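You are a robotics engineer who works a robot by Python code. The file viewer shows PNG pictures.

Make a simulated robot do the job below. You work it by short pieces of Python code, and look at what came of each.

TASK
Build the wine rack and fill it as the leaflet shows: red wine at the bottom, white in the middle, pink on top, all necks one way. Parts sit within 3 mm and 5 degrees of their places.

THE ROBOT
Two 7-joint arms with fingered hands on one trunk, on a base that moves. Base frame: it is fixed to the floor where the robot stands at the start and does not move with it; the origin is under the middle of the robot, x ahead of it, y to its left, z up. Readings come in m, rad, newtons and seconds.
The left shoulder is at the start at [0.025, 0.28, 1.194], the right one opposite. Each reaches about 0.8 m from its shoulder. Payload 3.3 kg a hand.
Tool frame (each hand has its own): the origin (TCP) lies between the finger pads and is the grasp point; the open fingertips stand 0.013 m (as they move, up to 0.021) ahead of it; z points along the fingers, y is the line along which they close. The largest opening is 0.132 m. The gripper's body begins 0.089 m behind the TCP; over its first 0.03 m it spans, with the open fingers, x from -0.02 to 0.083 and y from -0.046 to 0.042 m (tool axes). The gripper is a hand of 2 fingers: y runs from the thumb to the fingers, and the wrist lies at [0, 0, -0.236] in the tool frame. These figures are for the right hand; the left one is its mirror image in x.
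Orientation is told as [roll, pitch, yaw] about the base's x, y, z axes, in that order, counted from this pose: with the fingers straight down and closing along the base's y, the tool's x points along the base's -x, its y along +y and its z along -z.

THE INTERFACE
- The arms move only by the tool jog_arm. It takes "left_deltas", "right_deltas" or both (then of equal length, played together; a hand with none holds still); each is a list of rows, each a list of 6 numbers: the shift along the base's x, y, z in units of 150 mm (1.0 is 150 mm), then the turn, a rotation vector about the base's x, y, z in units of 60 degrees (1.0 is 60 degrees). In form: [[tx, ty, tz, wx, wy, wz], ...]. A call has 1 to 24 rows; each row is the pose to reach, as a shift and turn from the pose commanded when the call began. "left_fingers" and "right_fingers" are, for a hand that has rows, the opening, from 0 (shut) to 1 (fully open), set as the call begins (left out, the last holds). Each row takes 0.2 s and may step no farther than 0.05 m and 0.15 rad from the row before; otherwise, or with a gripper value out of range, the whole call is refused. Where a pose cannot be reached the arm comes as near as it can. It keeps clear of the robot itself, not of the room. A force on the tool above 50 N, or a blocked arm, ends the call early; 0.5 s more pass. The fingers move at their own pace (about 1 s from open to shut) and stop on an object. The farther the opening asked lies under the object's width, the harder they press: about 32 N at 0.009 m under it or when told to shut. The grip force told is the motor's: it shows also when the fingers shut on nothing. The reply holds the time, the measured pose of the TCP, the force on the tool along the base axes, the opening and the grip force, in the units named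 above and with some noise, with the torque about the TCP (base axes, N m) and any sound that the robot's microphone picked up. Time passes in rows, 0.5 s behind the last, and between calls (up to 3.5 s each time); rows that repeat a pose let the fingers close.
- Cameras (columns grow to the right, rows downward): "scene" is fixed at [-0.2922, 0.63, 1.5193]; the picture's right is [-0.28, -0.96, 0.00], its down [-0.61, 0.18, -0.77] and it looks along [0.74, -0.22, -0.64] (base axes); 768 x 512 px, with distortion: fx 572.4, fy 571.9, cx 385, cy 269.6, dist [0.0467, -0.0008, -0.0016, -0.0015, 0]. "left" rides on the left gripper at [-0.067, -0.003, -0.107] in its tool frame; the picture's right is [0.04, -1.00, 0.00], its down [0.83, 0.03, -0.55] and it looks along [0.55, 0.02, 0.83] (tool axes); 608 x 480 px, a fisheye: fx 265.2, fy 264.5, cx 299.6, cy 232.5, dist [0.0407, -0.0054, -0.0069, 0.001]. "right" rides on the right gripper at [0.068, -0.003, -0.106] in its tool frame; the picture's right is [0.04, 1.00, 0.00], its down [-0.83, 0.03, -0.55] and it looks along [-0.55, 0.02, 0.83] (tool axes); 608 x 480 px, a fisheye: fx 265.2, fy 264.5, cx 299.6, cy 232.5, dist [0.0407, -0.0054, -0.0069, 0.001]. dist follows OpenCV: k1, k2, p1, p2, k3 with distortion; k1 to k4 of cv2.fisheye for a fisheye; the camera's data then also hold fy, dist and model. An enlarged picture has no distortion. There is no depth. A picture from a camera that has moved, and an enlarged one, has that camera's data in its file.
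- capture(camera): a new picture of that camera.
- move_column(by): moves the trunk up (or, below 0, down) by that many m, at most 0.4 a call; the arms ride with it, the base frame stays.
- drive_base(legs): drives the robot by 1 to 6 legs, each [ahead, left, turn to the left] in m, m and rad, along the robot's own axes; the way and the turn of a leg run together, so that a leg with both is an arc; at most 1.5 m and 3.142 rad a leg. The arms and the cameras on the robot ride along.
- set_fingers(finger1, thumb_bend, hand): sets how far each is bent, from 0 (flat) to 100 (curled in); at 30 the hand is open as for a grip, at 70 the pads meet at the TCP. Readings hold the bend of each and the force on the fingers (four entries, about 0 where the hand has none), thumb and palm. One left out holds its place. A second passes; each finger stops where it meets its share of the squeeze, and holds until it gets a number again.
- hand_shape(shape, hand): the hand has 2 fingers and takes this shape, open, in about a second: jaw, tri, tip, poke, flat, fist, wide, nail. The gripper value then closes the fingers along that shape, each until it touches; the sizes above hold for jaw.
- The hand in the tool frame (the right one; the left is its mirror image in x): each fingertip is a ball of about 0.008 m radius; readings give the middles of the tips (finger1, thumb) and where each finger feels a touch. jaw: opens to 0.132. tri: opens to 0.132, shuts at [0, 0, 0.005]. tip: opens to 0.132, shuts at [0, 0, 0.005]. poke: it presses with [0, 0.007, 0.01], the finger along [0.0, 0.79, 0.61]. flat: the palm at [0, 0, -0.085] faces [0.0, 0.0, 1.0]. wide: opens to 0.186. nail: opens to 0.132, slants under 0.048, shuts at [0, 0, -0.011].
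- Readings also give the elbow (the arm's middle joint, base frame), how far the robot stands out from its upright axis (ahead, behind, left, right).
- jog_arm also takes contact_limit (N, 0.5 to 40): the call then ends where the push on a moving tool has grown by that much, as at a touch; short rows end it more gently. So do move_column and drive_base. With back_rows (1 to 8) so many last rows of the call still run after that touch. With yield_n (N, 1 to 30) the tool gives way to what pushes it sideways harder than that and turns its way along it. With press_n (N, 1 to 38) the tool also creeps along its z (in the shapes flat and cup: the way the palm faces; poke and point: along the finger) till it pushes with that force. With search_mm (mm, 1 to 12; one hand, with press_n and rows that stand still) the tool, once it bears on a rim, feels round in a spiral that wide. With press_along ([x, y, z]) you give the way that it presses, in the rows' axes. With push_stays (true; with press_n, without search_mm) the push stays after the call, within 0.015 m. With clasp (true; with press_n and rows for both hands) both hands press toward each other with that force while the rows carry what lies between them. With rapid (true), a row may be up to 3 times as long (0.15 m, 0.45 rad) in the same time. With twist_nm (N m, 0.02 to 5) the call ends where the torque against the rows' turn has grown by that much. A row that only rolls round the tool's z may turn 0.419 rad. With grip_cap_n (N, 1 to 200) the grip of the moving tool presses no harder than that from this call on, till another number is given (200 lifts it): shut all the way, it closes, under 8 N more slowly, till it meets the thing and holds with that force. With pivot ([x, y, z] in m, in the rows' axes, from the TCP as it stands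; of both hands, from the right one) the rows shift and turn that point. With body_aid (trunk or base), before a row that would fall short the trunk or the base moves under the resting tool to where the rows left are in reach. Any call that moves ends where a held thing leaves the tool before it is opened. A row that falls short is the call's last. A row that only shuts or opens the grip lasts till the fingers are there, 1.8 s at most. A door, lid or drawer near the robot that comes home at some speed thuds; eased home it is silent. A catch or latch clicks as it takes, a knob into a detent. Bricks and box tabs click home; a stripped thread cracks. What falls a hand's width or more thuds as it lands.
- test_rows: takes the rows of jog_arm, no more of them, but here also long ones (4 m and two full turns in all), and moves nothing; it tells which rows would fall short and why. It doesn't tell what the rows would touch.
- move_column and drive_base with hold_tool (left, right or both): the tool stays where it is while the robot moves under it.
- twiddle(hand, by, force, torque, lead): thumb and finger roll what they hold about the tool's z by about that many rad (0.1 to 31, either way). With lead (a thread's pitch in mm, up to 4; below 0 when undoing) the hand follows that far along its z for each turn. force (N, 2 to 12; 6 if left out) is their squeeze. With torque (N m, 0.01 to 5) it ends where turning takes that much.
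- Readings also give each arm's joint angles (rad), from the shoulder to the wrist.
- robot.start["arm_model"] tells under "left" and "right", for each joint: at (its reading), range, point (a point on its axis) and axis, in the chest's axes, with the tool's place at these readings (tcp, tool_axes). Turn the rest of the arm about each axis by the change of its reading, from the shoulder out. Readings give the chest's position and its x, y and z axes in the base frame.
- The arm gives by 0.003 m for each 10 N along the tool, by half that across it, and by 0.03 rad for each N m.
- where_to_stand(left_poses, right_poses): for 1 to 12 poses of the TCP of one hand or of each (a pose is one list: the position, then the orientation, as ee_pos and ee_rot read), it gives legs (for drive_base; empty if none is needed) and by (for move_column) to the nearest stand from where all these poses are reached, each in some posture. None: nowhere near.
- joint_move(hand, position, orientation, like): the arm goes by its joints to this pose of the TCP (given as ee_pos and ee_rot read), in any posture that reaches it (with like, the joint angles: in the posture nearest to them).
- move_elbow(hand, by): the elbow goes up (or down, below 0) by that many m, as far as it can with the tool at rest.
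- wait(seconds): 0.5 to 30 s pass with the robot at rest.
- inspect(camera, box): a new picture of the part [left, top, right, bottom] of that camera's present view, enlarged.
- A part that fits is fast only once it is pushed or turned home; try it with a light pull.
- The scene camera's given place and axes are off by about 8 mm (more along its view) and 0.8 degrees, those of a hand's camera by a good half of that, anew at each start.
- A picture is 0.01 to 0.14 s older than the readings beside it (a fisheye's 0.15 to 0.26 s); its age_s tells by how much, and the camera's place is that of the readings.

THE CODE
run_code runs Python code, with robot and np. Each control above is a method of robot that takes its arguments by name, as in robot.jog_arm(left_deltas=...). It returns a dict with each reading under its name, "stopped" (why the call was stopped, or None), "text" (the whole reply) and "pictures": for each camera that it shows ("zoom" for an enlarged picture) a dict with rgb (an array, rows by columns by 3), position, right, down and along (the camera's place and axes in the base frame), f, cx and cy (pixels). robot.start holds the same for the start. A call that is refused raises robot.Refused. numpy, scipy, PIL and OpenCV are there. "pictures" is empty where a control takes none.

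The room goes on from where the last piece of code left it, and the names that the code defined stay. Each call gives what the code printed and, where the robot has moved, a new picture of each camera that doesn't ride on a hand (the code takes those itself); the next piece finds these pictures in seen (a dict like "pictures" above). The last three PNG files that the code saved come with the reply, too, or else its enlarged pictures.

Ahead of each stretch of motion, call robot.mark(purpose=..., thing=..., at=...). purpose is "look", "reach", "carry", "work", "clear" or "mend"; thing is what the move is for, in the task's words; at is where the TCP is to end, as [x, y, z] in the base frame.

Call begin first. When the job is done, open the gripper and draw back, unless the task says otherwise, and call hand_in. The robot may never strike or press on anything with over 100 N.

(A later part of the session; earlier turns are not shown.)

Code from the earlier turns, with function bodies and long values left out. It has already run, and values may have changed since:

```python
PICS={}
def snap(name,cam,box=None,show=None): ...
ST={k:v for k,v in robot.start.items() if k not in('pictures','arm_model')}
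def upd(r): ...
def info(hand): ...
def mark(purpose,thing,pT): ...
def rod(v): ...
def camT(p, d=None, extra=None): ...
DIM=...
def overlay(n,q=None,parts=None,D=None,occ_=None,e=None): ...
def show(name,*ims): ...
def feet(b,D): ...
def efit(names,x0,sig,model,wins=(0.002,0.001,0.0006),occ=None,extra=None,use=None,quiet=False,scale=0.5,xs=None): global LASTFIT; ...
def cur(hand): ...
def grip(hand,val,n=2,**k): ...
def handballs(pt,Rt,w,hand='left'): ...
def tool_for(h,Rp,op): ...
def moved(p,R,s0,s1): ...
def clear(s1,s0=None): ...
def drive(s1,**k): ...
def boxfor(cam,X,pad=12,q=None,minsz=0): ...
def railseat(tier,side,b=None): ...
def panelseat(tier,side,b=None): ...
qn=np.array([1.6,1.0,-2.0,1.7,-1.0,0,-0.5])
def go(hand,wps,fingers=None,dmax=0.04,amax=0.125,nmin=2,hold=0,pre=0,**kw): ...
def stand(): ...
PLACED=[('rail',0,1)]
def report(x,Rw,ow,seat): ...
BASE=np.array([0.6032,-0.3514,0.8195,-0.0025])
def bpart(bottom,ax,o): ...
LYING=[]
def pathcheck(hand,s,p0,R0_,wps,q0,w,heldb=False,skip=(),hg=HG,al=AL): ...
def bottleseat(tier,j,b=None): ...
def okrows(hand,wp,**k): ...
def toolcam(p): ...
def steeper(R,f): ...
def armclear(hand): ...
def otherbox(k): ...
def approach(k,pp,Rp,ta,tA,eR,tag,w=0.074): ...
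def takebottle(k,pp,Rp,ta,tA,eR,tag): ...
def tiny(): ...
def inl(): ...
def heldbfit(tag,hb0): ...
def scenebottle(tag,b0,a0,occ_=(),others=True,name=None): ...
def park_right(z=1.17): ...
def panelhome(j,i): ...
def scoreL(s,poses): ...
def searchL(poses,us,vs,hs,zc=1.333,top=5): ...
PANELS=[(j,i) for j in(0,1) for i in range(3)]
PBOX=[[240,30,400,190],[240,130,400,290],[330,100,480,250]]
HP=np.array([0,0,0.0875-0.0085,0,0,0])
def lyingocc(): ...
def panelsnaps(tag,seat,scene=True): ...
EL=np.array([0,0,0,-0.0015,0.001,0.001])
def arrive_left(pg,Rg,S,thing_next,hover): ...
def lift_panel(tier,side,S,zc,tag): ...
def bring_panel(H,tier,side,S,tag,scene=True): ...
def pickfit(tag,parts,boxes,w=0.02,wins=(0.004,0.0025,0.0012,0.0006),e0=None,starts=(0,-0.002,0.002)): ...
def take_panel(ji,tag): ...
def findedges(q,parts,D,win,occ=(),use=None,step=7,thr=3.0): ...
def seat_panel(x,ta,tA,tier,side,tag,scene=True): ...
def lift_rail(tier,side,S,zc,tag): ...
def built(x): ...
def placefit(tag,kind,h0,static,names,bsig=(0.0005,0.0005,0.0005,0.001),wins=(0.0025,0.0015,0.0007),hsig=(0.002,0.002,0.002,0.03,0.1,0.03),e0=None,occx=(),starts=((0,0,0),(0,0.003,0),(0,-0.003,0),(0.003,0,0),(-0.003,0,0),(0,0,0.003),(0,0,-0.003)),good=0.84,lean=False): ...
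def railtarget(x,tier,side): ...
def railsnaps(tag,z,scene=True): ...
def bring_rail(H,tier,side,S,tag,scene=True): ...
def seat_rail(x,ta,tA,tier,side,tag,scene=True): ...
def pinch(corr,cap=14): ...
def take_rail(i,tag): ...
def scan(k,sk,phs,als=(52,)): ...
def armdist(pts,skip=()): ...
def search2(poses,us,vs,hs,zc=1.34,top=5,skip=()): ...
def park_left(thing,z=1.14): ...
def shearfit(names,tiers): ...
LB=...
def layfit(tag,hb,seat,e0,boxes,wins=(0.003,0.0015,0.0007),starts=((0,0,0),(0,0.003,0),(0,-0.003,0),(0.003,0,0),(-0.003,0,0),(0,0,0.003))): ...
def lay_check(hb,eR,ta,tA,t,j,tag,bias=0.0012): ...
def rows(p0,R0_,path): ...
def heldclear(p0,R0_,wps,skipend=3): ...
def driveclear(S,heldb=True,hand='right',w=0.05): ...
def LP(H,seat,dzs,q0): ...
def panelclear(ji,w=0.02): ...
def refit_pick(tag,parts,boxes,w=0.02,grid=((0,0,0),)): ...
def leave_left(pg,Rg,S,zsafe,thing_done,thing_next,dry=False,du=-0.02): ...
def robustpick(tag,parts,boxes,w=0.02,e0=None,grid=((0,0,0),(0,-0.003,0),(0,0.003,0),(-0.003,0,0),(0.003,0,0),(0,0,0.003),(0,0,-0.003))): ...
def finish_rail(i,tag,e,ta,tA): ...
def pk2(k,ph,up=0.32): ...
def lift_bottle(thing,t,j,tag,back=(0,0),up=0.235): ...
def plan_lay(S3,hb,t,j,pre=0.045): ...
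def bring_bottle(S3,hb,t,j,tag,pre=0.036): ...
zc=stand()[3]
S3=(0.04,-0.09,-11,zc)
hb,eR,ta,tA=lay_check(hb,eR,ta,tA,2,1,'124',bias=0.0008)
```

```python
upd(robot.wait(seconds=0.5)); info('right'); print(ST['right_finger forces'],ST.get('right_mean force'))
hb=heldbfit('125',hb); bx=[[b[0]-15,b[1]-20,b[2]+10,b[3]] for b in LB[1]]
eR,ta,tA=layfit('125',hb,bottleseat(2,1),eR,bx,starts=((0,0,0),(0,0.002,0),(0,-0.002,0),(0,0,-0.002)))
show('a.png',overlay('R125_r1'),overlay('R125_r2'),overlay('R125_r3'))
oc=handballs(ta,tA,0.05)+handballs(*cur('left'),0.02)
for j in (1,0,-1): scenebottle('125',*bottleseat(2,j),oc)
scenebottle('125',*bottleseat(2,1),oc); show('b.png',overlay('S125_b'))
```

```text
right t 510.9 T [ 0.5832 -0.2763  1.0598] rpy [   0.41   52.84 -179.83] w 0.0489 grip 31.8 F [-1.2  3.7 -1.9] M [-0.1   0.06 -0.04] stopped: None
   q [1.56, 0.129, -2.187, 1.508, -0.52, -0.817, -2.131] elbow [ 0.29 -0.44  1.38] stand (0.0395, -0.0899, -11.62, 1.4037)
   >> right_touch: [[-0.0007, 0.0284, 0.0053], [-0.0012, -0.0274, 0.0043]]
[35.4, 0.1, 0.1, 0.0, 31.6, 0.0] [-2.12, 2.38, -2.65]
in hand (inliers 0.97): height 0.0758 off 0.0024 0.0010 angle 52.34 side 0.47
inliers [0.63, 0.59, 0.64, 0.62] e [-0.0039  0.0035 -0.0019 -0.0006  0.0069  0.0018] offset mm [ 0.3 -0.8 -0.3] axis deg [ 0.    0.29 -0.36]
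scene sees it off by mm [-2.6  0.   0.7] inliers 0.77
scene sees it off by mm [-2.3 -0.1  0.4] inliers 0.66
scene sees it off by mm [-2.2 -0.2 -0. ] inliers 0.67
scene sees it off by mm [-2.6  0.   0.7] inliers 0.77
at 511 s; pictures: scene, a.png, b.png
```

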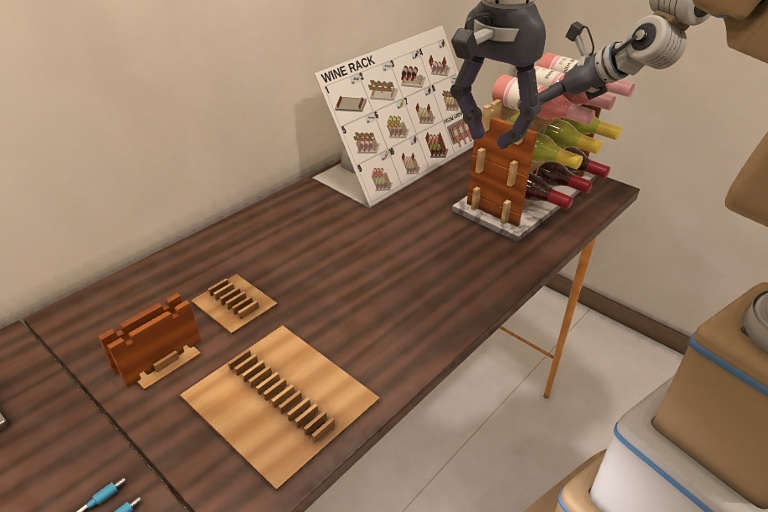

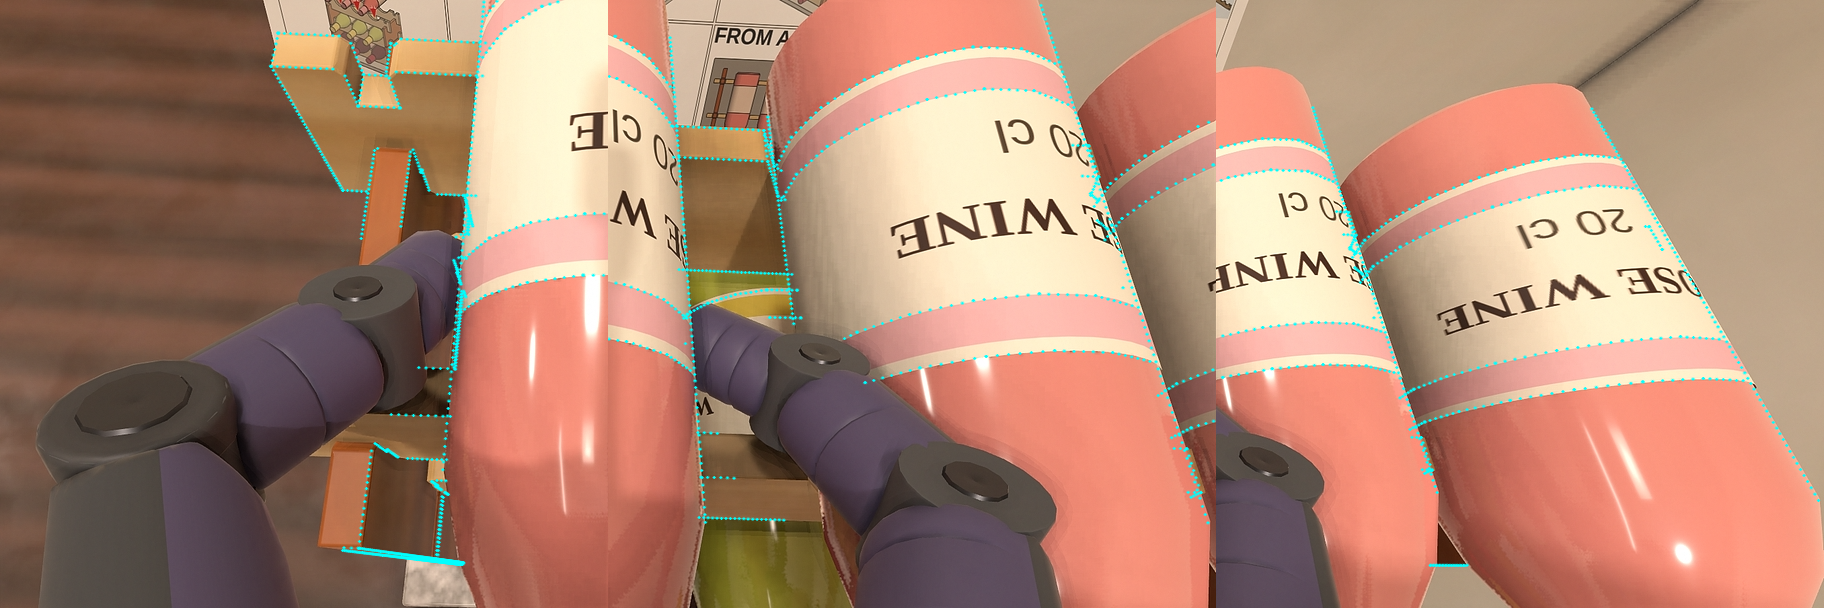

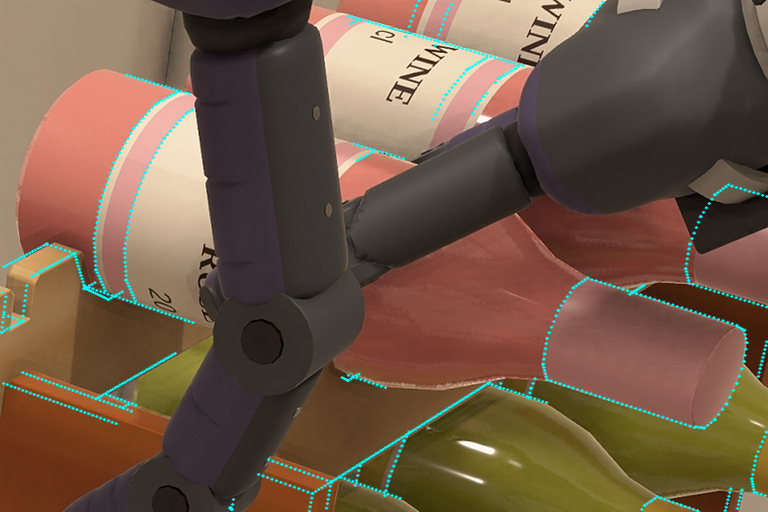

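```python
p,R=cur('right'); mark('mend','pink wine bottle',p+[0,0.003,0])
go('right',[(p+[0.0003,0.0031,-0.0003],None)],hold=1); print(ST['right_finger forces'])
oc=handballs(*cur('right'),0.05)+handballs(*cur('left'),0.02)
for j in (-1,0,1): scenebottle('126',*bottleseat(2,j),oc)
show('b.png',overlay('S126_b'))
hb=heldbfit('126',hb); eR,ta,tA=layfit('126',hb,bottleseat(2,1),eR,bx,starts=((0,0,0),(0,0.002,0),(0,-0.002,0),(0,0,-0.002)))
```

```text
right t 511.5 T [ 0.5838 -0.2745  1.0599] rpy [  0.31  52.8  179.9 ] w 0.0489 grip 31.7 F [-0.6  1.3 -2.9] M [-0.09  0.03 -0.06] stopped: None
   q [1.559, 0.122, -2.183, 1.501, -0.527, -0.817, -2.128] elbow [ 0.29 -0.44  1.38] stand (0.0395, -0.0899, -11.62, 1.4037)
   >> right_touch: [[0.0, 0.0281, 0.005], [0.0004, -0.0271, 0.0036]]
[34.6, 0.1, 0.0, 0.0, 30.8, 0.1]
scene sees it off by mm [-1.5 -0.1 -0.6] inliers 0.74
scene sees it off by mm [-1.5  0.  -0.3] inliers 0.66
scene sees it off by mm [-1.6  0.3 -0.1] inliers 0.66
in hand (inliers 0.97): height 0.0758 off 0.0025 0.0011 angle 52.43 side 0.50
inliers [0.63, 0.65, 0.61, 0.65] e [-0.0067  0.0031  0.0002 -0.0011  0.0055  0.0016] offset mm [ 0.2 -0.8 -0.2] axis deg [ 0.    0.19 -0.3 ]
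at 512 s; pictures: scene, b.png
```

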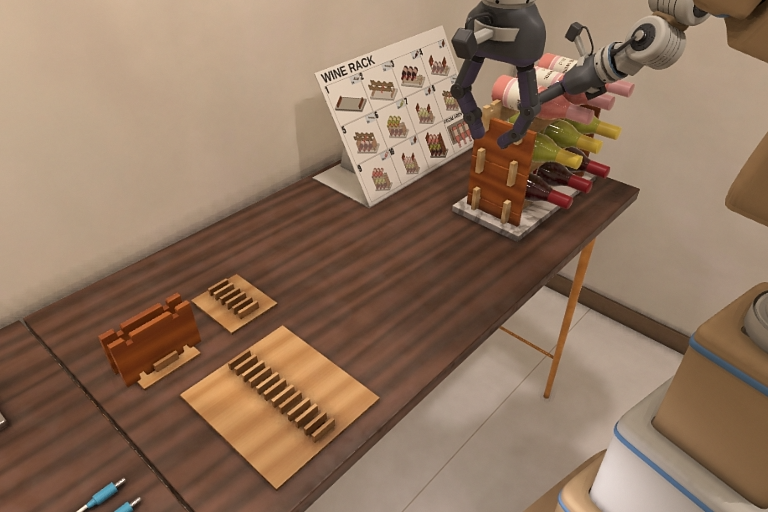

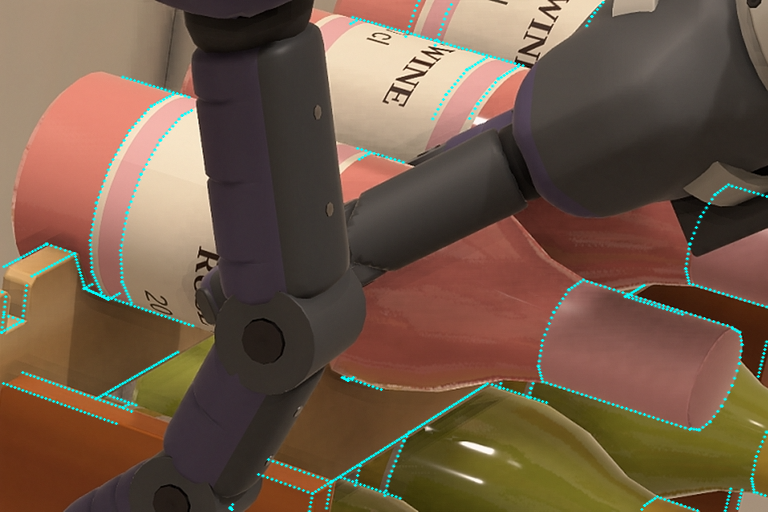

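```python
LYING.append((2,1))
wp=park_right(1.225)
mark('clear','pink wine bottle',wp[-1][0])
go('right',wp,fingers=0.059/0.132,pre=1,dmax=0.035,amax=0.135)
zc=stand()[3]
oc=handballs(*cur('right'),0.06)+handballs(*cur('left'),0.02)
for j in (-1,0,1): scenebottle('127',*bottleseat(2,j),oc)
show('b.png',overlay('S127_b'))
for ji in PANELS: print(ji,searchL(LP(HP,panelhome(*ji),(0,0.11),qn),(0.22,0.24,0.26),(0.16,0.2,0.24),(-25,-20,-15,-10),zc=zc,top=6))
for s in(1,-1): print(s,searchL(LP(HP,panelseat(2,s),(0,0.085),qn),(0.14,0.17,0.2),(-0.1,-0.15,-0.2) if s>0 else (-0.25,-0.29,-0.33),(-50,-42,-32,-22),zc=zc,top=6))
```

```text
roll [(np.float64(0.19), 0, 0, 0), (np.float64(0.2), 0, 0, -0.04), (np.float64(0.21), 0.25, 0, -0.04)]
err 0.000 mg 0.28 j2max 0.79 q [ 2.16  0.79 -1.92  2.13 -1.14 -0.04  1.  ] {'hand': (0.02, 'lying2+1', 0), 'arm': (0.129, 'lying2+1', 0), 'held': (9,)}
right t 518.4 T [ 0.4209 -0.4142  1.2248] rpy [ -0.14 -28.2    8.49] w 0.059 grip 0.0 F [-0.5  0.1  0.3] M [-0.02 -0.03 -0.03] stopped: None
   q [2.075, 0.82, -1.805, 2.143, -1.229, -0.056, 0.995] elbow [ 0.16 -0.6   1.5 ] stand (0.0395, -0.0899, -11.62, 1.4005)
scene sees it off by mm [-1.4  0.1 -0.8] inliers 0.88
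scene sees it off by mm [-1.4  0.1 -0.7] inliers 0.76
scene sees it off by mm [-1.3  0.3 -0.6] inliers 0.68
(0, 0) [(0.35, 0.26, 0.16, -10), (0.34, 0.26, 0.24, -10), (0.34, 0.26, 0.24, -15), (0.34, 0.26, 0.2, -10), (0.34, 0.26, 0.2, -15), (0.34, 0.26, 0.16, -15)]
(0, 1) [(0.34, 0.26, 0.2, -15), (0.34, 0.24, 0.24, -20), (0.34, 0.24, 0.2, -20), (0.34, 0.24, 0.16, -20), (0.34, 0.22, 0.24, -25), (0.34, 0.22, 0.2, -25)]
1 [(0.29, 0.2, -0.15, -22), (0.29, 0.2, -0.2, -22), (0.28, 0.2, -0.1, -32), (0.28, 0.2, -0.15, -32), (0.28, 0.17, -0.15, -22), (0.28, 0.17, -0.2, -22)]
-1 [(0.27, 0.2, -0.33, -32), (0.27, 0.2, -0.33, -42), (0.26, 0.2, -0.29, -42), (0.26, 0.17, -0.33, -32), (0.26, 0.17, -0.33, -42), (0.26, 0.14, -0.33, -32)]
at 518 s; pictures: scene, b.png
```

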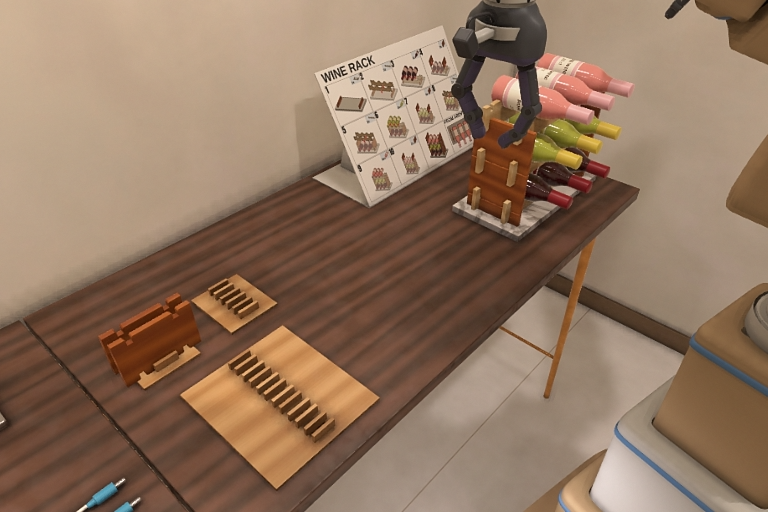

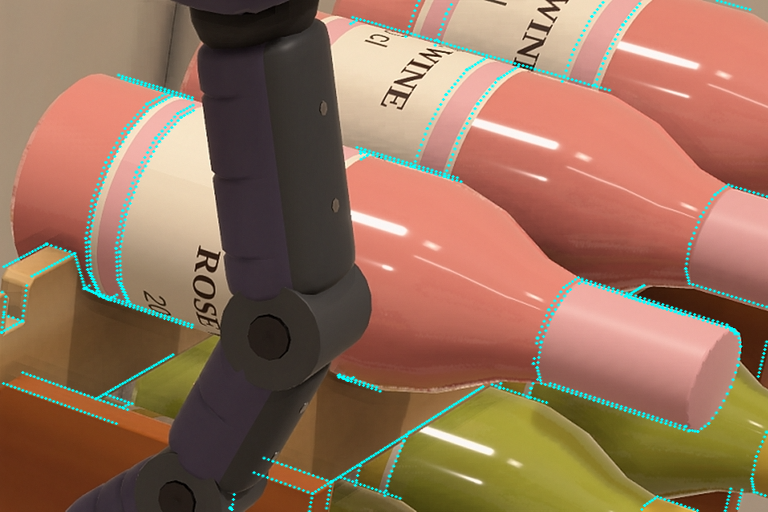

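```python
snap('S128_a','scene',[455,95,545,165]); snap('S128_b','scene',[455,150,555,240]); snap('S128_c','scene',[560,60,640,140])
oc=handballs(*cur('left'),0.02)
def shearfit2(names,tiers,occ=()):
    def model(x,n):
        P=feet(BASE,DIM)
        for k,t,s in PLACED:
            R,o=(railseat if k=='rail' else panelseat)(t,s); d=x['d%d'%t]
            if k=='rail': o=o+d
            else:
                d2=x.get('d%d'%(t+1),d); R=rod([-(d2[1]-d[1])/0.064,0,0])@R; o=o+d*[1,1,0]+[0,-(d2[1]-d[1])*0.18,0]
            P.append((k,R,o))
        o=camT(PICS[n])['position']
        return P+[bpart(bottleseat(t,j)[0]+x['d%d'%t],bottleseat(t,j)[1],o) for t,j in LYING],DIM
    x0={'d%d'%t:np.zeros(3) for t in tiers}
    x,sd=efit(names,x0,{k:[0.001,0.003,0.0005] for k in x0},model,wins=(0.002,0.001,0.0007),use=range(2+len(PLACED)),occ=lambda n:list(occ))
    print({k:(x[k]*1000).round(1) for k in x0},{k:(sd[k]*1000).round(1) for k in x0}); return x
shearfit2(['S128_a','S128_b','S128_c'],[0,1,2],oc); show('a.png',overlay('S128_a'),overlay('S128_b')); show('b.png',PICS['S128_a']['rgb'],PICS['S128_b']['rgb'])
```

```text
S128_a 233/257 0.64 | S128_b 432/448 0.59 | S128_c 42/43 0.63
{'d0': array([-0.2,  0.1,  0.3]), 'd1': array([-0.8,  0.2,  0.1]), 'd2': array([-1.1,  0. , -0.2])} {'d0': array([0.1, 0.2, 0.2]), 'd1': array([0.1, 0.1, 0.1]), 'd2': array([0.1, 0.2, 0.1])}
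at 518 s; pictures: a.png, b.png
```

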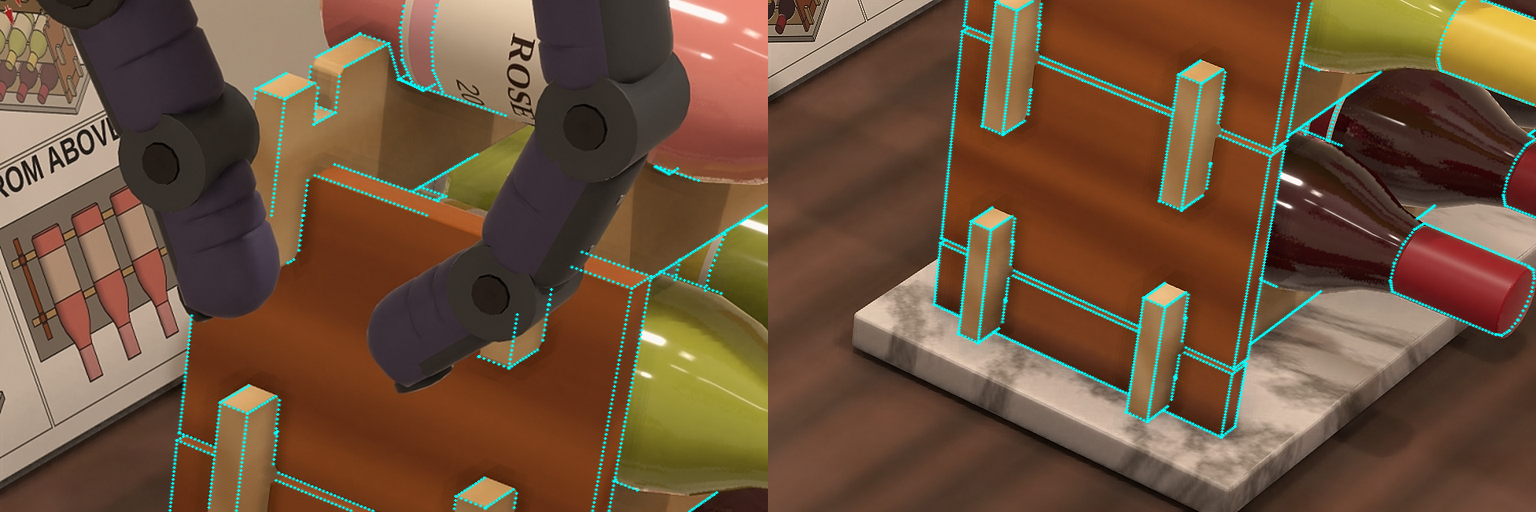

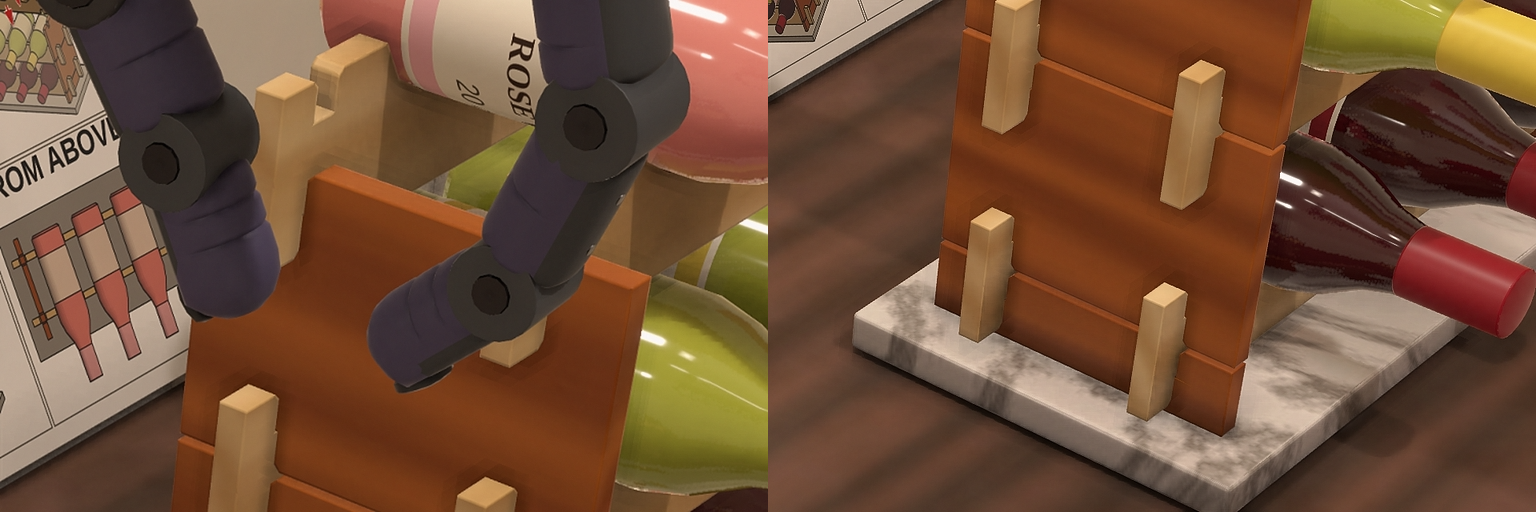

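```python
SK=(0.235,0.19,-18,zc); print(clear(SK),driveclear(SK,False,'right',0.06),driveclear(SK,False,'left',0.02))
pg,Rg=tool_for(HP,*panelhome(0,0))
mark('reach','side panel',pg); drive(SK)
wp=[(pg+[0,0,0.035],Rg)]; okrows('left',wp+[(pg,None)])
go('left',wp,fingers=0.016/0.132,dmax=0.035,hold=1)
def leanpanel(ji,a):
    R,o=panelhome(*ji); A=rod([0,a,0]); return ('panel',A@R,o+[0,0,abs(a)*0.0045])
parts=[('panel',*panelhome(0,0))]
e,(ta,tA)=robustpick('129',parts,PBOX[:2],w=0.016); print((pg-ta)*1000)
snap('L129_3','left',PBOX[2])
show('a.png',overlay('L129_1'),overlay('L129_2'),PICS['L129_3']['rgb'])
```

```text
leg clearance 0.171, column to table edge 0.056 (0.124, 'lying2+1') (0.338, 'wall')
leg clearance 0.171, column to table edge 0.056
drove to (0.2322, 0.1791, -17.29, 1.4) t 521.0 None
left t 523.6 T [0.7578 0.472  0.9278] rpy [-0.07 -0.09 90.37] w 0.0166 grip 0.1 F [-0.1  0.2 -0.3] M [0.01 0.   0.05] stopped: None
   q [1.438, 0.73, -2.18, 1.157, -0.881, 0.162, -0.737] elbow [0.6  0.55 1.35] stand (0.232, 0.1789, -17.29, 1.4)
inliers [0.87, 0.94, 0.5, 0.88, 0.91, 0.89, 0.91] e [-0.001   0.0006  0.0007 -0.0016  0.      0.002 ]
[  1.8049   0.3452 -38.4146]
at 524 s; pictures: scene, a.png
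```

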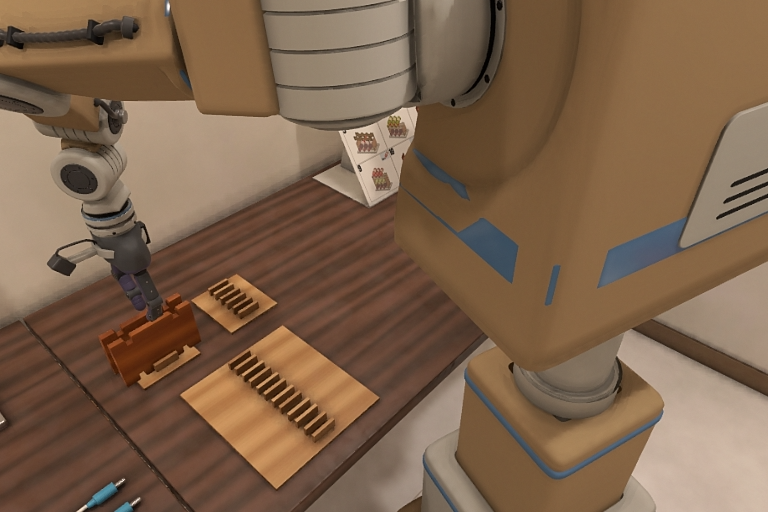

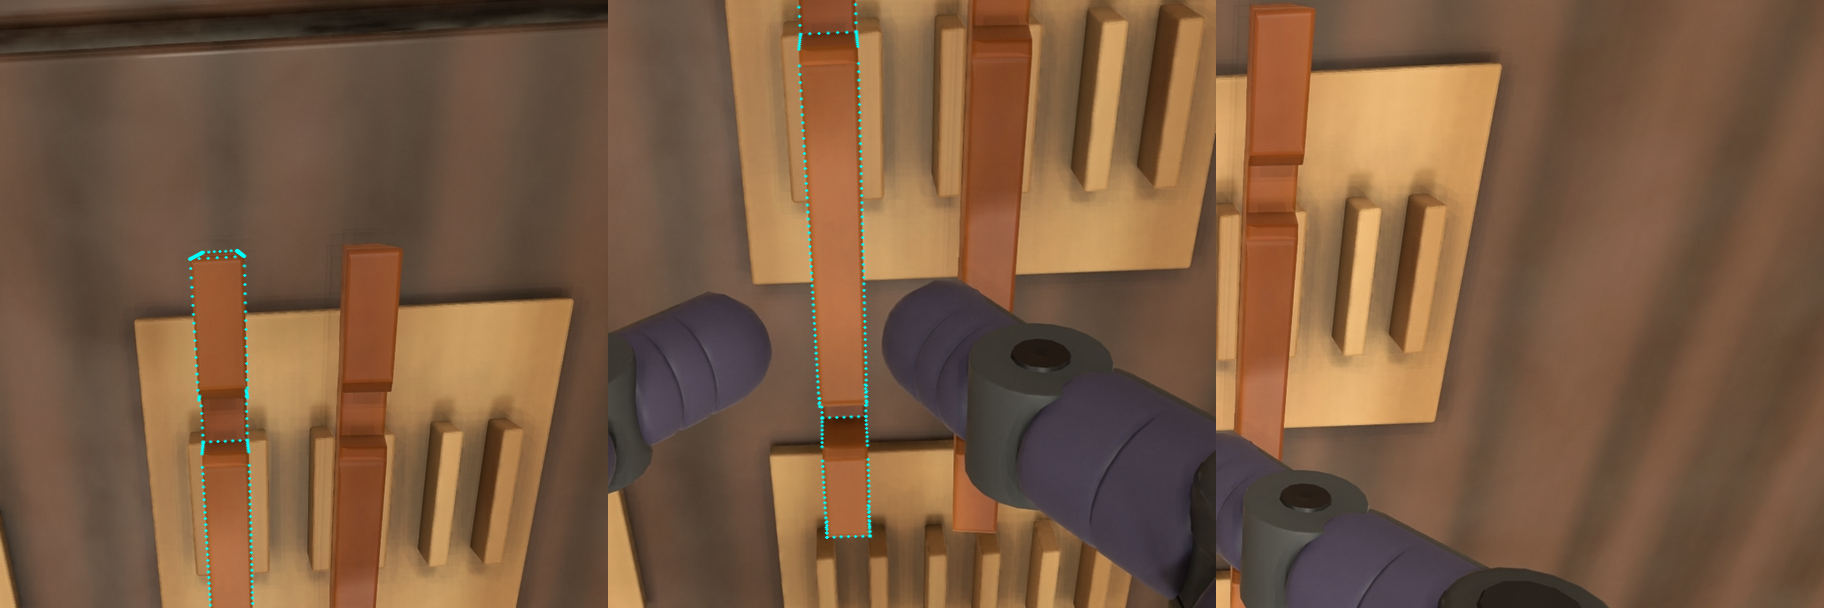

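```python
print(ST['left_fingertips'])
ty=-ST['left_fingertips'][1][1]; off=0.0131-ty; print('entry offset',off)
p,R=cur('left'); pe=p+pg-ta; Re=Rg@tA.T@R
go('left',[(pe+[off,0,0.022],Re),(pe+[off,0,0.012],Re),(pe+[-0.001,0,0.005],Re),(pe+[-0.001,0,-0.0005],Re)],dmax=0.006,contact_limit=3)
e,(ta,tA)=robustpick('130',parts,PBOX[:2],w=0.016,e0=e); print((pg-ta)*1000,ST['left_finger forces'])
snap('L130_3','left',PBOX[2])
show('a.png',overlay('L130_1'),overlay('L130_2'),PICS['L130_3']['rgb'])
```

```text
[[-0.0004, 0.0166, 0.0049], [0.0001, -0.0157, 0.0049]]
entry offset -0.002599999999999998
left t 526.3 T [0.7581 0.4727 0.8885] rpy [-0.13 -0.04 90.39] w 0.0166 grip 0.1 F [ 0.5 -0.4  1. ] M [-0.01 -0.    0.  ] stopped: None
   q [1.321, 0.658, -2.183, 1.005, -0.799, 0.195, -0.763] elbow [0.6  0.52 1.32] stand (0.232, 0.1789, -17.41, 1.4)
inliers [0.95, 0.95, 0.77, 0.21, 0.95, 0.95, 0.95] e [-0.0003  0.0003  0.0002 -0.0005 -0.0005 -0.    ]
[0.4664 0.1614 2.8506] [0.0, 0.0, 0.0, 0.0, 0.1, 0.1]
at 526 s; pictures: scene, a.png
```

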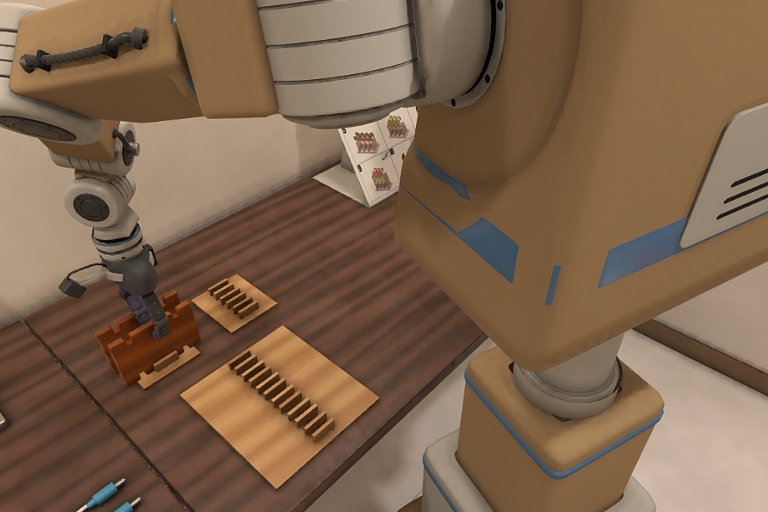

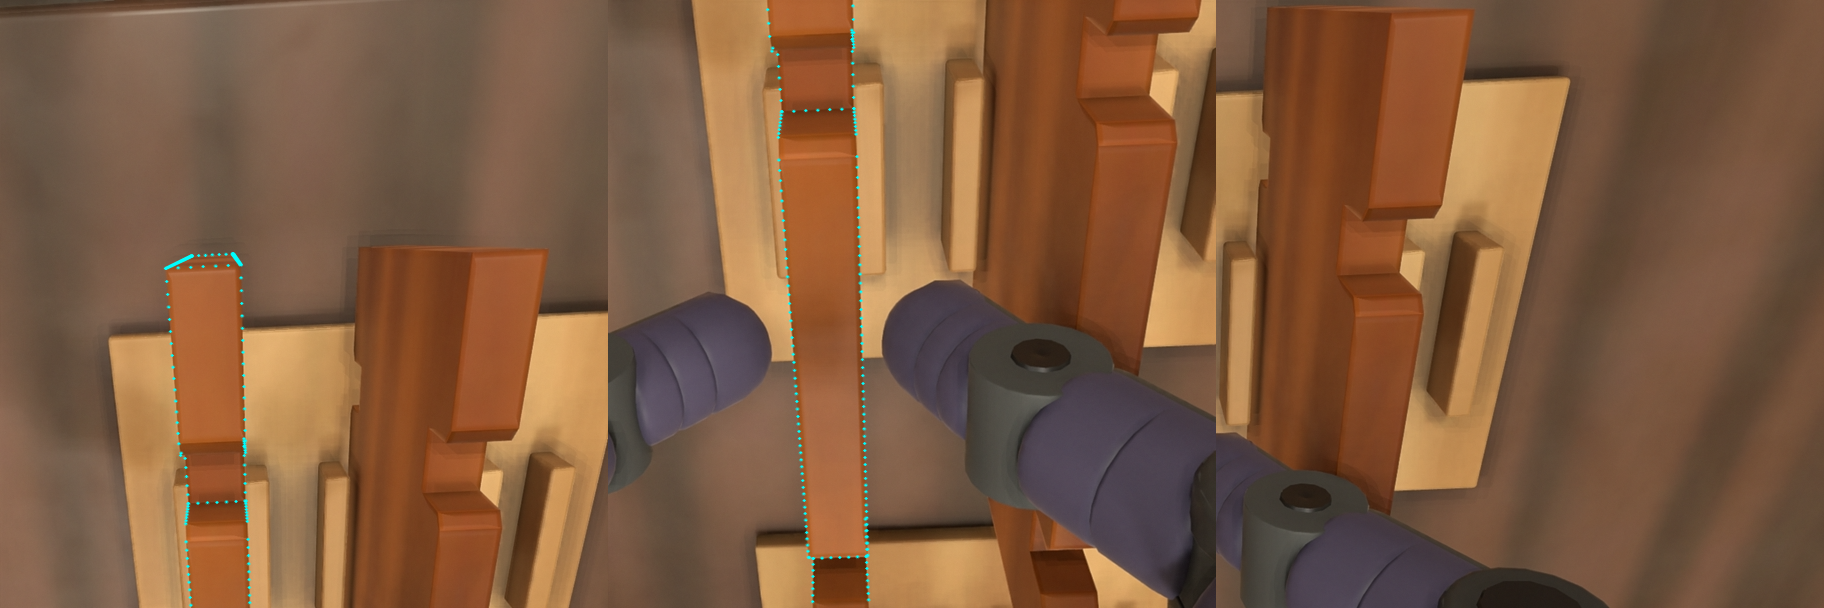

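```python
grip('left',0,grip_cap_n=14); PANELS.remove((0,0))
SP=(0.185,-0.31,-41,stand()[3]); print(clear(SP))
pgs,Rgs=tool_for(HP,*panelseat(2,-1)); p,R=cur('left'); pc_,Rc_=moved([pgs[0],pgs[1],1.195],Rgs,SP,stand())
q=pathcheck('left',stand(),p,R,[(p+[0,0,0.03],None),(p+[-0.002,0,0.105],None),(pc_,Rc_)],ST['left_joint angles'],0.01)
assert q[1]<1.2
H=lift_panel(2,-1,SP,1.195,'131')
```

```text
left t 527.5 T [0.7583 0.4727 0.8885] rpy [-0.11 -0.02 90.36] w 0.0065 grip 14.0 F [ 0.2 -0.1  0.8] M [ 0.   -0.04  0.03] stopped: None
   q [1.321, 0.658, -2.183, 1.004, -0.799, 0.197, -0.764] elbow [0.6  0.52 1.32] stand (0.232, 0.1789, -17.41, 1.4)
   >> left_touch: [[-0.0001, 0.0058, 0.0043], [0.0003, -0.003, 0.0034]]
   fingers [11.9, 0.1, 0.1, 0.1, 11.9, 0.1] [[0.0008, 0.0106, 0.0046], [-0.0011, -0.009, 0.0036]]
leg clearance 0.081, column to table edge 0.046
err 0.000 mg 0.19 j2max 0.88 q [ 2.16  0.11 -2.14  1.47 -1.13  0.6  -1.09] {'hand': (0.088, 'table', 0), 'arm': (0.212, 'wall', 0), 'held': (9,)}
[0.6854 0.1848 1.195 ]
left t 532.1 T [0.6845 0.1848 1.1953] rpy [ 0.03 -0.07 23.76] w 0.0065 grip 14.0 F [-0.3  0.2 -1.5] M [-0.    0.01  0.02] stopped: None
   q [2.065, 0.122, -2.018, 1.415, -1.269, 0.538, -1.155] elbow [0.59 0.37 1.53] stand (0.232, 0.1789, -17.41, 1.4006)
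   >> left_touch: [[0.0005, 0.0055, 0.0039], [0.0001, -0.0026, 0.0039]]
held [ 0.001   0.0008  0.0754  0.0005 -0.0147  0.0007] inliers 0.92 sd [0.     0.0001 0.0002 0.0017 0.0007 0.0007]
at 532 s; pictures: scene, a.png
```

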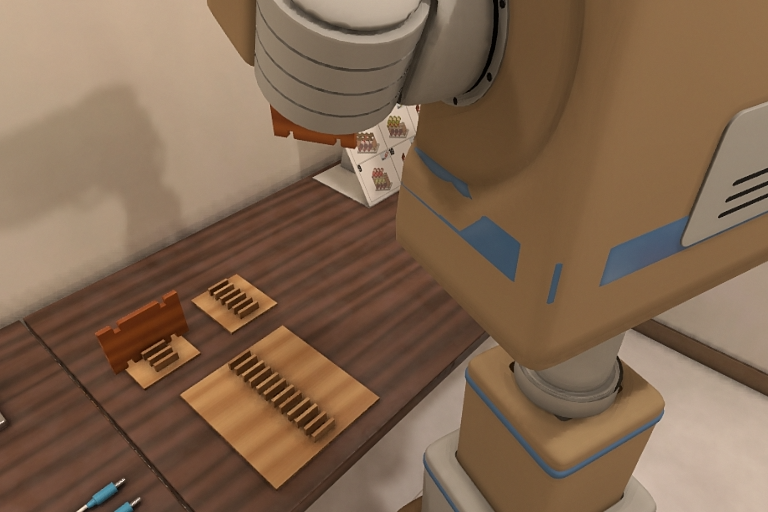

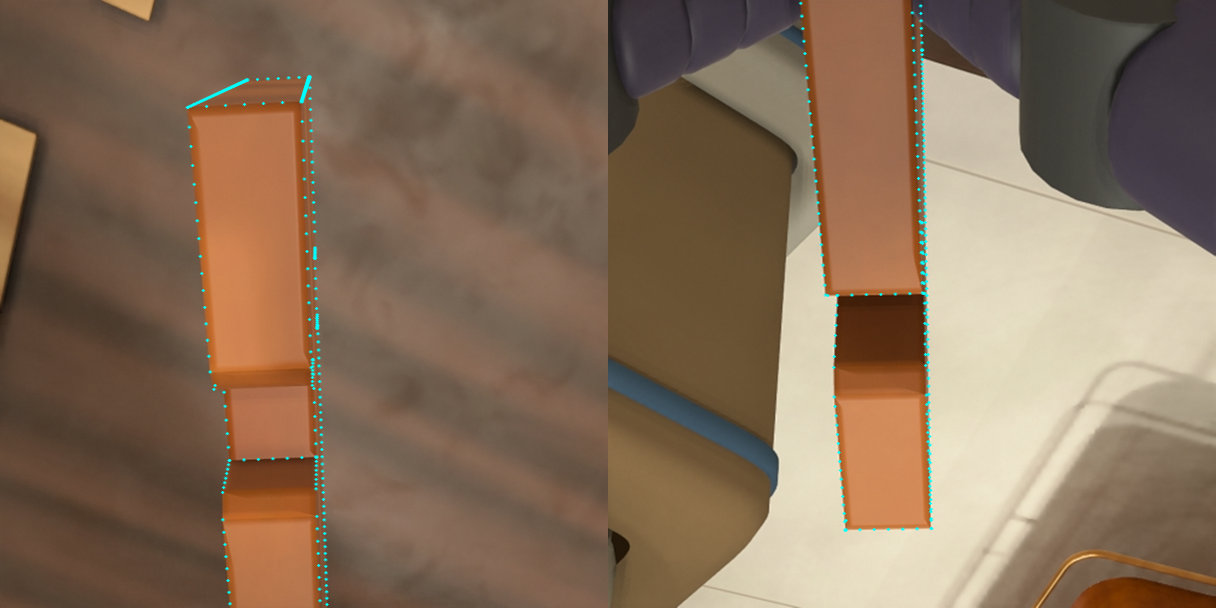

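```python
def bring_panel(H,tier,side,S,tag,scene=True):
    drive(S); seat=panelseat(tier,side); pg,Rg=tool_for(H,seat[0],seat[1]+[0,0,0.035]); print('now',cur('left')[0],'to',pg)
    wp=[(pg+[0,0,0.035],Rg),(pg,None)] if cur('left')[0][2]>pg[2]+0.045 else [(pg,Rg)]
    okrows('left',wp+[(pg-[0,0,0.037],None)]); go('left',wp,dmax=0.03,hold=1)
    nm=panelsnaps(tag,seat,scene)
    x,(kk,Rw,ow),(ta,tA)=placefit(tag,'panel',H,built,nm,occx=lyingocc(),e0=EL,hsig=(0.001,0.001,0.001,0.02,0.02,0.02),starts=((0,0,0),(0,0.0025,0),(0,-0.0025,0),(0,0.005,0),(0,-0.005,0),(0.003,0,0),(-0.003,0,0),(0,0,0.003))); report(x,Rw,ow,panelseat(tier,side,x['b']))
    show('a.png',overlay('L%s_c'%tag),overlay('L%s_d'%tag))
    if scene: show('b.png',overlay('S%s_s'%tag))
    return x,ta,tA
print(driveclear(SP,False,'left',0.01),driveclear(SP,False,'right',0.06))
x,ta,tA=bring_panel(H,2,-1,SP,'132')
```

```text
(0.095, 'lying2-1') (0.122, 'lying2+0')
leg clearance 0.081, column to table edge 0.046
drove to (0.1831, -0.3005, -41.01, 1.4007) t 535.1 None
now [ 0.5962 -0.4803  1.1945] to [ 0.6037 -0.4871  1.1445]
left t 536.8 T [ 0.605  -0.4885  1.1441] rpy [ 0.89 -0.09  0.07] w 0.0065 grip 13.9 F [ 0.6 -0.4 -0.9] M [-0.02 -0.01  0.01] stopped: None
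   q [1.95, 0.087, -2.075, 1.34, -1.21, 0.473, -1.182] elbow [ 0.59 -0.29  1.5 ] stand (0.1832, -0.3001, -41.01, 1.4009)
   >> left_touch: [[-0.0001, 0.0059, 0.0042], [0.0004, -0.0031, 0.0041]]
inliers [0.59, 0.64, 0.54, 0.45, 0.5, 0.6, 0.51, 0.58] 
h [ 0.001   0.0008  0.0755  0.0008 -0.0155  0.0009] e [-0.0013  0.0048 -0.0028  0.0003  0.0017 -0.0005] b [ 0.6028 -0.3514  0.8192 -0.0024]
offset mm [ -1.2  -0.2 -34.5] rot deg [ 0.07 -0.14 -0.1 ]
at 537 s; pictures: scene, a.png, b.png
```

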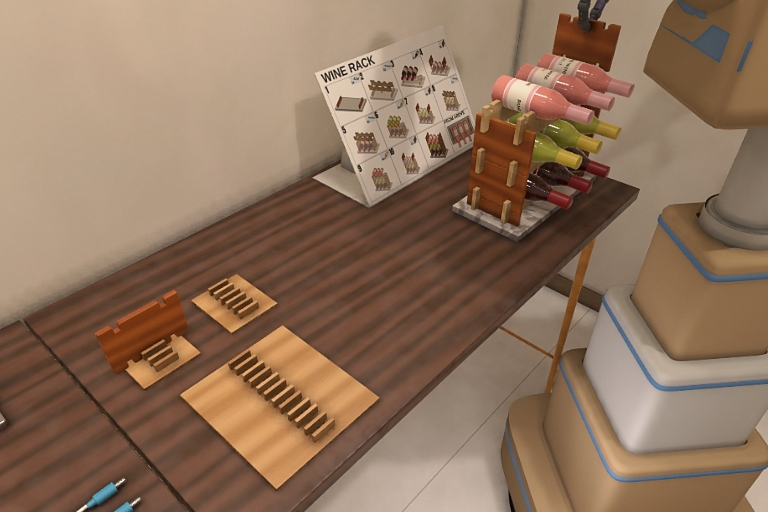

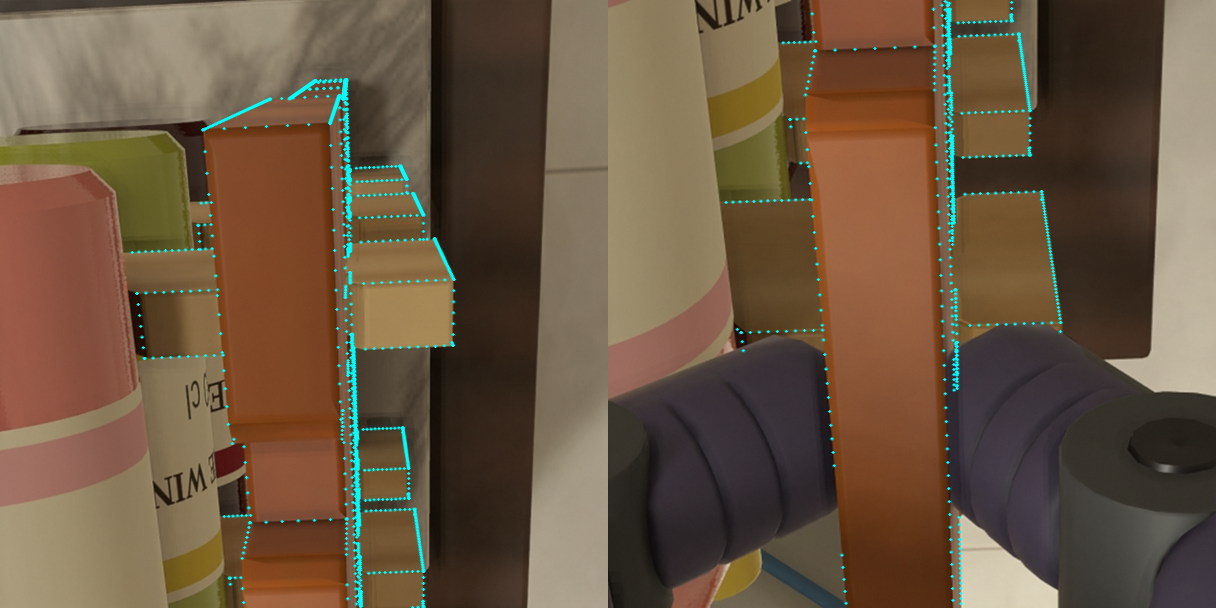

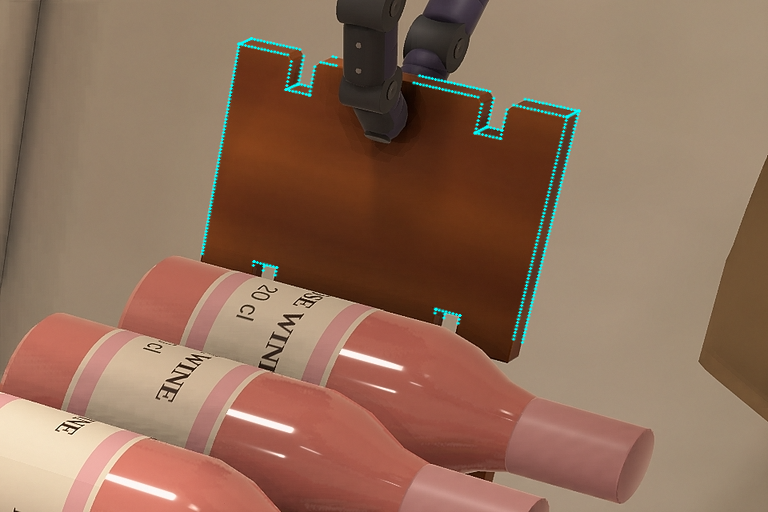

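```python
x,ta,tA=seat_panel(x,ta,tA,2,-1,'133')
```

```text
left t 539.3 T [ 0.6025 -0.489   1.1076] rpy [ 0.93 -0.12  0.13] w 0.0067 grip 14.3 F [0.4 0.  3.1] M [-0.02  0.   -0.01] stopped: None
   q [1.89, 0.077, -2.126, 1.351, -1.131, 0.424, -1.145] elbow [ 0.59 -0.29  1.48] stand (0.1832, -0.3001, -41.01, 1.4006)
   >> left_touch: [[0.0003, 0.0065, 0.0043], [-0.0001, -0.0031, 0.0039]]
left above seat mm: -1.9
inliers [0.66, 0.67, 0.66, 0.67] 
h [ 0.0011  0.0008  0.0753  0.001  -0.0001  0.0014] e [-0.0019  0.0054 -0.0047  0.0004  0.0023  0.0007] b [ 0.6022 -0.3518  0.8194 -0.0028]
offset mm [ 0.5 -2.   0.6] rot deg [-0.82 -0.12 -0.1 ]
at 539 s; pictures: scene, a.png
```

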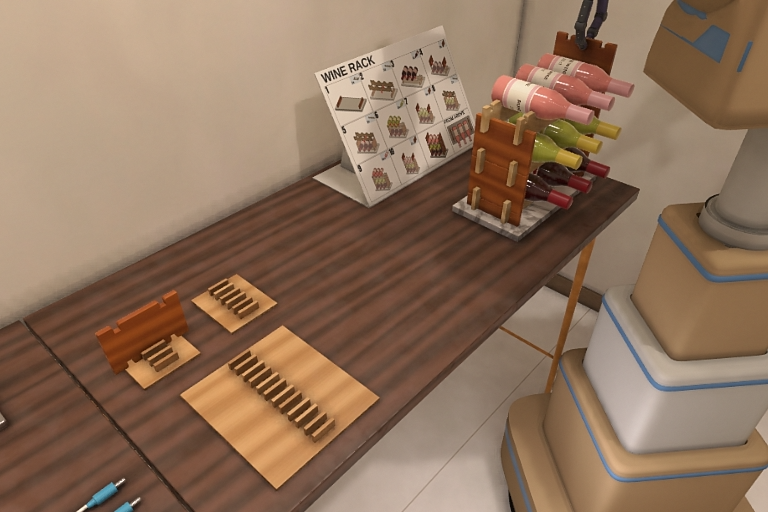

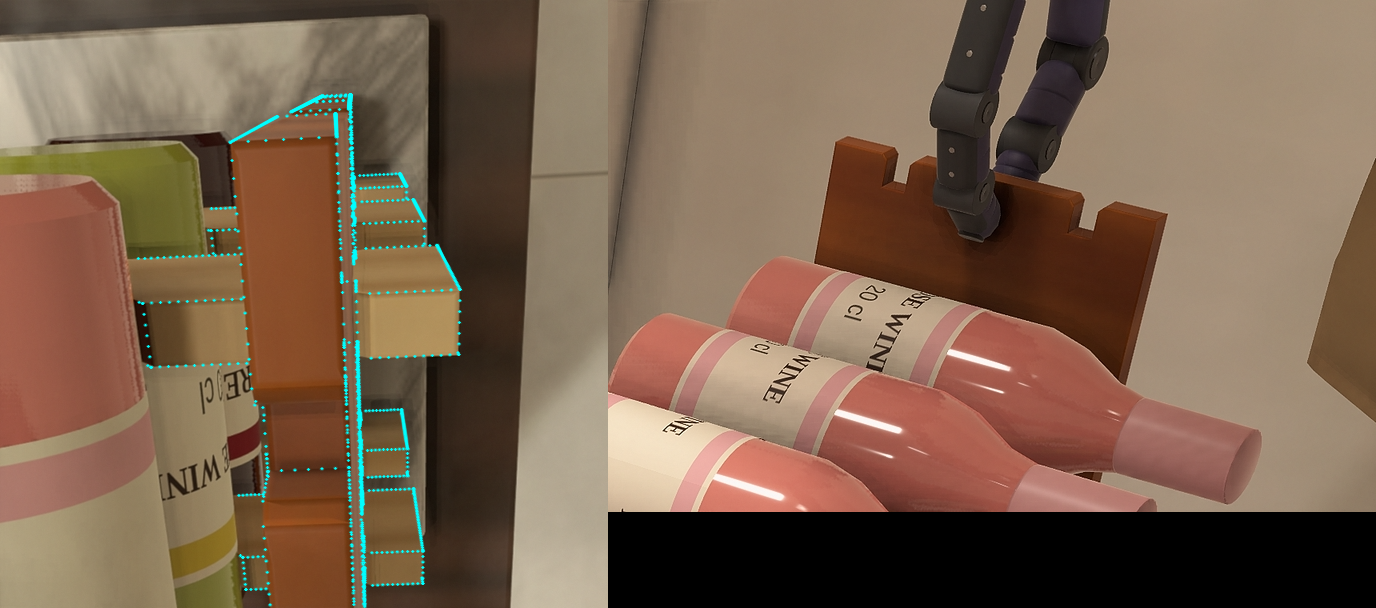

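```python
PLACED.append(('panel',2,-1)); zc=stand()[3]
SK=(0.235,0.20,-21,zc); print(clear(SK))
pg,Rg=tool_for(HP,*panelhome(0,1))
wp=leave_left(pg,Rg,SK,1.17,'side panel','side panel',dry=True,du=-0.04); print([w[0] for w in wp])
leave_left(pg,Rg,SK,1.17,'side panel','side panel',du=-0.04)
def panelcheck(tag,tier,side,occ=()):
    R,o=panelseat(tier,side); n='S%s_p'%tag
    snap(n,'scene',boxfor('scene',[o+[du,dv,dz] for du in(-0.07,0.07) for dv in(-0.02,0.02) for dz in(-0.01,0.1)],pad=3))
    others=[p for p,k in zip(built(dict(b=BASE))[2:],PLACED) if k!=('panel',tier,side)]; oc=camT(PICS[n])['position']
    def model(x,n):
        A=rod([x['l'][0],0,0]); c=o+[0,0,0.012]
        return [('panel',A@R,c+A@(o-c)+x['d'])]+others+[bpart(*bottleseat(t,j),oc) for t,j in LYING],DIM
    x,sd=efit([n],dict(l=np.zeros(1),d=np.array([-0.0011,0,0])),dict(l=0.05,d=[0.0005,0.0005,0.002]),model,wins=(0.003,0.0015,0.0007),use=[0],occ=lambda n:list(occ)+lyingocc())
    print('lean deg',np.degrees(x['l']).round(2),'+-',np.degrees(sd['l']).round(2),'shift mm',(x['d']*1000).round(1),'inl %.2f'%inl()); return n
n=panelcheck('134',2,-1,handballs(*cur('left'),0.02)); show('a.png',overlay(n))
```

```text
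leg clearance 0.089, column to table edge 0.045
err 0.000 mg 0.15 j2max 0.90 q [ 2.27  0.9  -2.36  1.65 -1.32  0.38 -0.56] {'hand': (0.025, 'panel12', 0), 'arm': (0.206, 'wall', 13), 'held': (9,)}
[array([ 0.6025, -0.489 ,  1.1376]), array([ 0.6025, -0.489 ,  1.1576]), array([ 0.764 , -0.2216,  1.17  ])]
err 0.000 mg 0.15 j2max 0.90 q [ 2.27  0.9  -2.36  1.65 -1.32  0.38 -0.56] {'hand': (0.025, 'panel12', 0), 'arm': (0.206, 'wall', 13), 'held': (9,)}
left t 544.7 T [ 0.7631 -0.2238  1.1687] rpy [ 0.02 -0.46 69.81] w 0.0197 grip 0.0 F [-0.3 -1.  -0.5] M [0.   0.   0.02] stopped: None
   q [2.166, 0.929, -2.22, 1.611, -1.407, 0.332, -0.609] elbow [ 0.65 -0.05  1.5 ] stand (0.1832, -0.3001, -41.01, 1.4007)
S134_p 123/123 0.39
lean deg [0.67] +- [0.49] shift mm [-1.3  0.  -0.9] inl 0.70
at 545 s; pictures: scene, a.png
```

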